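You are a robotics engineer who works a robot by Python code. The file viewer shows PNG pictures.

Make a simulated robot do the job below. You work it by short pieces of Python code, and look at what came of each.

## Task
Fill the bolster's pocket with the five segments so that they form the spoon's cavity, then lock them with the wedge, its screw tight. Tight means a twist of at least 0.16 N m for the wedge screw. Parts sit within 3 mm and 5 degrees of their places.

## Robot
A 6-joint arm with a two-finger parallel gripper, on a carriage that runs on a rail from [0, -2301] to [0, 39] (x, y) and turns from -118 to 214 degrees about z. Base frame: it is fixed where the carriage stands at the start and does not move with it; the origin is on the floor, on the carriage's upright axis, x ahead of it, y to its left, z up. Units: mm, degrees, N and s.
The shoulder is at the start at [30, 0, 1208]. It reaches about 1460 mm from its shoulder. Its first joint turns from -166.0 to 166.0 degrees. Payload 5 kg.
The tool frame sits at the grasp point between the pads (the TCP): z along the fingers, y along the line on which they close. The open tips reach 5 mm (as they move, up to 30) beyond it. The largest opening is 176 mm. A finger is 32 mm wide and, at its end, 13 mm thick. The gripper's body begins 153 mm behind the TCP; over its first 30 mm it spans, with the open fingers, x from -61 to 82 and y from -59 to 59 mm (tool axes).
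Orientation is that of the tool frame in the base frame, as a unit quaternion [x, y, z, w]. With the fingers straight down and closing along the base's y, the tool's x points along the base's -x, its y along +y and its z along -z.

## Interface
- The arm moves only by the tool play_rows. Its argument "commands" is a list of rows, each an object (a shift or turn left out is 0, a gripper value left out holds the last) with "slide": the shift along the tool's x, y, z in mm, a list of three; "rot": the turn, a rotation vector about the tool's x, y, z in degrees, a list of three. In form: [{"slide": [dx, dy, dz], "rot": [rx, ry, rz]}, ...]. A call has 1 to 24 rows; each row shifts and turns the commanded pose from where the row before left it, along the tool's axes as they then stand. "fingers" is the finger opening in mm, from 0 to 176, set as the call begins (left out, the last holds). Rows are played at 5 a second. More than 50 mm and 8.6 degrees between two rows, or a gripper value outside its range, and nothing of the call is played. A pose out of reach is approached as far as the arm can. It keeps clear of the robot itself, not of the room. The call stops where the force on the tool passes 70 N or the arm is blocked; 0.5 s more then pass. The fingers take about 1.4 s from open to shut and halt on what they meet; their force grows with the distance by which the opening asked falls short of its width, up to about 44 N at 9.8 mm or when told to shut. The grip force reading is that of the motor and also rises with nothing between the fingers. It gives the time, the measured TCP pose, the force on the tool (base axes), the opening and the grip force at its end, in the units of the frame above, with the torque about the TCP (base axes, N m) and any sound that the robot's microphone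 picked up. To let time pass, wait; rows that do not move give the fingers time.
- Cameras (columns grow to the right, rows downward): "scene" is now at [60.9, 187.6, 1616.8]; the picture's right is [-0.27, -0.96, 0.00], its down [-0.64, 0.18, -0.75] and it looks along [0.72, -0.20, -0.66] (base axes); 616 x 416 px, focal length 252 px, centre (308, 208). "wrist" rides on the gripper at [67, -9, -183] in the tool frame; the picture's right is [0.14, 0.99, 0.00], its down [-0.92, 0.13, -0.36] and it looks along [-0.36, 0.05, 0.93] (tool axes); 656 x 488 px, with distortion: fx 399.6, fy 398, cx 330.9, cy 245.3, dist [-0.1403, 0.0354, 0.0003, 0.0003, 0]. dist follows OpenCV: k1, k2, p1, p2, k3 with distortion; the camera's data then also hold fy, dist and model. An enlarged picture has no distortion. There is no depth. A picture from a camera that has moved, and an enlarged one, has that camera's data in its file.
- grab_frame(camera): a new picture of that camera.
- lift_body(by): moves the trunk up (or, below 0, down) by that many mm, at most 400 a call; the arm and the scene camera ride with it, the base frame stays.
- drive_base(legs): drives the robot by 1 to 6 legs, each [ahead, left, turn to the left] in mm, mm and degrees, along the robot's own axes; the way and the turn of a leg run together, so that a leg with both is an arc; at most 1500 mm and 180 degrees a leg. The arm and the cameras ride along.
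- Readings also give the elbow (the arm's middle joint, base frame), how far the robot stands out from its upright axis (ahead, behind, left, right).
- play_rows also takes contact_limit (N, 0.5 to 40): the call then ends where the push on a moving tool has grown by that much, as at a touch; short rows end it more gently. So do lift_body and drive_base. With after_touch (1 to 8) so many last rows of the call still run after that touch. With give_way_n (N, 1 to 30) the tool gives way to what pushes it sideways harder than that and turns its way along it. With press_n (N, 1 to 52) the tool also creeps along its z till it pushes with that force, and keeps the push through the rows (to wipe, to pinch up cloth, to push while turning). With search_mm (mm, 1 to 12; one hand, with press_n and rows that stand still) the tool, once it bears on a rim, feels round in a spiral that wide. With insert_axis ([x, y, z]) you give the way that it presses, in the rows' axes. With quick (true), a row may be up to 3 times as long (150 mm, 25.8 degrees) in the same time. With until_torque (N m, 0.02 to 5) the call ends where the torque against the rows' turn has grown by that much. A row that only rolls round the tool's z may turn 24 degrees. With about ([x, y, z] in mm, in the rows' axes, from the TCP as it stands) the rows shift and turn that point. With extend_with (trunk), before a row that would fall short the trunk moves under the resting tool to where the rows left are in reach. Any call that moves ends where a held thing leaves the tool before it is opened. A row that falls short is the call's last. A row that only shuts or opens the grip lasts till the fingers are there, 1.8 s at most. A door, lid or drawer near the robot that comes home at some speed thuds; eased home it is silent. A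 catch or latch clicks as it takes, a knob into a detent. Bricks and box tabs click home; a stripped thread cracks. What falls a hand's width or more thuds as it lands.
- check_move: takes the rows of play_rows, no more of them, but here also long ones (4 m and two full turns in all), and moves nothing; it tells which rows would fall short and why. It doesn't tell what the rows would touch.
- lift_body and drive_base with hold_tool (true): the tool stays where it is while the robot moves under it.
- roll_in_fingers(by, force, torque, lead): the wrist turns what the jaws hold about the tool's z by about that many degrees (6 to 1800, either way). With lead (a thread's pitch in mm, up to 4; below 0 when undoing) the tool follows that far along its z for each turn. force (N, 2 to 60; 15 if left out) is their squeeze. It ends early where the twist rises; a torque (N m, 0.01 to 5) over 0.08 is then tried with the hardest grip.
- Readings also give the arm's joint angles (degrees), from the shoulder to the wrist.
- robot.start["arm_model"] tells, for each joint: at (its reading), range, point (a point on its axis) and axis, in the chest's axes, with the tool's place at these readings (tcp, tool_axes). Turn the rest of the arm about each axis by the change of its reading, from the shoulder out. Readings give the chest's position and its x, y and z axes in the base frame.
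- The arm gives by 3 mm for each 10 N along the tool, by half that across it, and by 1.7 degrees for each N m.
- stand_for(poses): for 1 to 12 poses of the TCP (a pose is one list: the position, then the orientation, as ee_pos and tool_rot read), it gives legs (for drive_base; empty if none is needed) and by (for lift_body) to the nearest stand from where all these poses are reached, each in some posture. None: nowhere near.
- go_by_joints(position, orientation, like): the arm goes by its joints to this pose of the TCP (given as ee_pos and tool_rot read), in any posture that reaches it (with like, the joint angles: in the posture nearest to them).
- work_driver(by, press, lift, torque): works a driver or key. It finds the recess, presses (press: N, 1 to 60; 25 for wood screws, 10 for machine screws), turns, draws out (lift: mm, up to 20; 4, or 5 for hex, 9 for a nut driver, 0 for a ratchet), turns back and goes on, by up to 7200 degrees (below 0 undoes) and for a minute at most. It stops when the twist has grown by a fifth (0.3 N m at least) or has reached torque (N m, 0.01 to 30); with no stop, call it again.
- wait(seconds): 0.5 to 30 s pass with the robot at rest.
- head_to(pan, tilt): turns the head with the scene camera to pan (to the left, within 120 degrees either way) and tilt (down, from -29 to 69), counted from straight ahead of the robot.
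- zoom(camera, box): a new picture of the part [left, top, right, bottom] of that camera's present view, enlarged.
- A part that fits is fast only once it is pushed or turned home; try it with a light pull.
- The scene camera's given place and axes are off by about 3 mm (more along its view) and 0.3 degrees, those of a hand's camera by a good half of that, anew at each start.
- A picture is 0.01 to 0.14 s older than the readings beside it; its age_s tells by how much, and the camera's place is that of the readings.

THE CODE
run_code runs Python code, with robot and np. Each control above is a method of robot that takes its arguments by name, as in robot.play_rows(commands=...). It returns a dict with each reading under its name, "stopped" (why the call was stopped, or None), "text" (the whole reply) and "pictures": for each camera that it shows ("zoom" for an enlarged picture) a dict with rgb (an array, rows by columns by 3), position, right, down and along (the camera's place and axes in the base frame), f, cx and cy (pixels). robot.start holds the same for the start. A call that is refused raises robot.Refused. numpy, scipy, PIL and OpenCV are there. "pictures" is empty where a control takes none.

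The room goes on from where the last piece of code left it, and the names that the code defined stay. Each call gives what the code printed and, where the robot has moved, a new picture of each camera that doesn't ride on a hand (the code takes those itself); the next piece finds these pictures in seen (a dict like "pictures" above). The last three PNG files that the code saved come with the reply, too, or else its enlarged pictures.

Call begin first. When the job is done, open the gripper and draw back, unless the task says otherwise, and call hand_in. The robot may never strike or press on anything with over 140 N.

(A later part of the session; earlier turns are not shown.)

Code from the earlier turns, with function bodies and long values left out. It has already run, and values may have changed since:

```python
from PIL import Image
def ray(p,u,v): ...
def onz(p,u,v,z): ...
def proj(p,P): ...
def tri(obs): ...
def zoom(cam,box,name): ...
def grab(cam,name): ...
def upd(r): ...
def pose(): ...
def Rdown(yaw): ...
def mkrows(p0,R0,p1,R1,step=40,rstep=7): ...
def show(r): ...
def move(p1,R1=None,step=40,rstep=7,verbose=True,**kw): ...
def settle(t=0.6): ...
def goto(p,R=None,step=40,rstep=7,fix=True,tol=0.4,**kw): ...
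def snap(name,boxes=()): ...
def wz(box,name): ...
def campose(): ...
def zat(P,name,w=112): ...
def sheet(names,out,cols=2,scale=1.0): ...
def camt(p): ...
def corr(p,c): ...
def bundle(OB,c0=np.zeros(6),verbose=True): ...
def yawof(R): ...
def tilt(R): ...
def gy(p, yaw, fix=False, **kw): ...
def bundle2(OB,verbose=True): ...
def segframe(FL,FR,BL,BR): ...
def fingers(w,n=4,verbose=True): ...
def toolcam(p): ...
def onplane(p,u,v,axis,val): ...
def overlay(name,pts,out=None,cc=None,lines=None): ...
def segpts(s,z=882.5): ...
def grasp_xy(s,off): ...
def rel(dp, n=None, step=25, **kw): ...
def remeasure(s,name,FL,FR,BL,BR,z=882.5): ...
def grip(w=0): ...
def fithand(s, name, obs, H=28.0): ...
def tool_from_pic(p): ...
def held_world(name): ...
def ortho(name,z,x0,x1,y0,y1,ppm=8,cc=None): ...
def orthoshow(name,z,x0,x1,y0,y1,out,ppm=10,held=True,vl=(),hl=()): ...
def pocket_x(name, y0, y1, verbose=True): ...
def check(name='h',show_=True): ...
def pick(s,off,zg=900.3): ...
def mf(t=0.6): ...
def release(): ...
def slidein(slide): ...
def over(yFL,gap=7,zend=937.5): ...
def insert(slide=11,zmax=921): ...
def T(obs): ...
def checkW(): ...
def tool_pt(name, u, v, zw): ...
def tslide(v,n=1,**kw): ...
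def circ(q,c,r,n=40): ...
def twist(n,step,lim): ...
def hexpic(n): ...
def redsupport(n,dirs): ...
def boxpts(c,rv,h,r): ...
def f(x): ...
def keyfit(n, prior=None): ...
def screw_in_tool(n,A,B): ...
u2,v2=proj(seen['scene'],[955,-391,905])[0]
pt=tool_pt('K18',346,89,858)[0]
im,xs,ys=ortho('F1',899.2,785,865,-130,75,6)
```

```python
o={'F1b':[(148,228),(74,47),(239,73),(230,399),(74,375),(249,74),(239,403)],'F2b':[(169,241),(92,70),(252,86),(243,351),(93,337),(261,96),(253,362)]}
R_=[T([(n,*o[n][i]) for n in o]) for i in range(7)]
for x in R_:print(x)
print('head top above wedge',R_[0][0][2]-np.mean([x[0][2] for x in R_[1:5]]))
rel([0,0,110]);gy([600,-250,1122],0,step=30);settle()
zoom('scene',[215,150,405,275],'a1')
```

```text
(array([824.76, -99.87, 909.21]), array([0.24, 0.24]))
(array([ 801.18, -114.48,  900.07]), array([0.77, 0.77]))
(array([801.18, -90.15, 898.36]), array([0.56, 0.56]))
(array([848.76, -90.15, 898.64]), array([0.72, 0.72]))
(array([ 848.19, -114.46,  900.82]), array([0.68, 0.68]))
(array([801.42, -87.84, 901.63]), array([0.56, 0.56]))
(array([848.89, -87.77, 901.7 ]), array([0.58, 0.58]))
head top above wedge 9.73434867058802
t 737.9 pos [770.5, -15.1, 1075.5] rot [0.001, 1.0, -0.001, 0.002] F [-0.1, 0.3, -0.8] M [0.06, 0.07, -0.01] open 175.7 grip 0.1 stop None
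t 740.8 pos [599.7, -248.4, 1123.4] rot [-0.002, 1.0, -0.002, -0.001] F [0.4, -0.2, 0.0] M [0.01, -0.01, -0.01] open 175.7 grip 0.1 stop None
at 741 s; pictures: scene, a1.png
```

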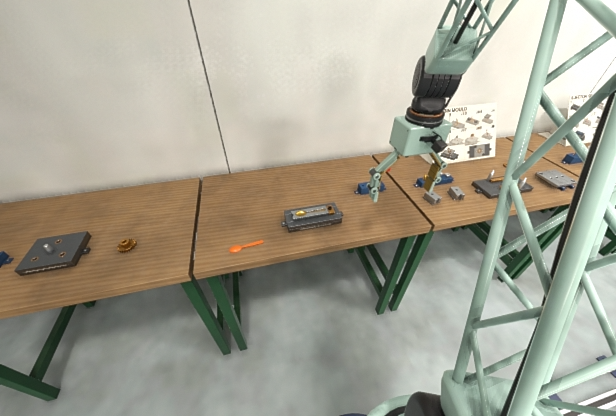

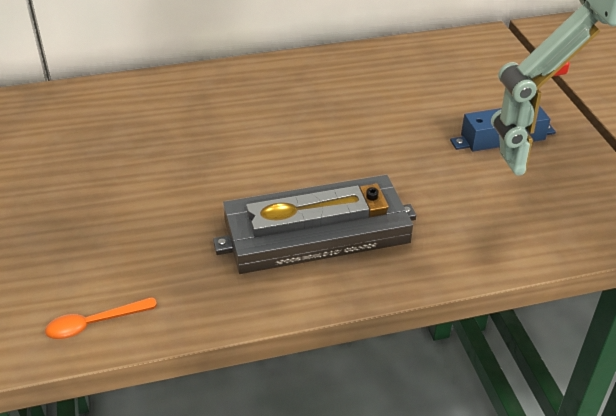

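Request:
hand_in()

```text
Handed in.
```

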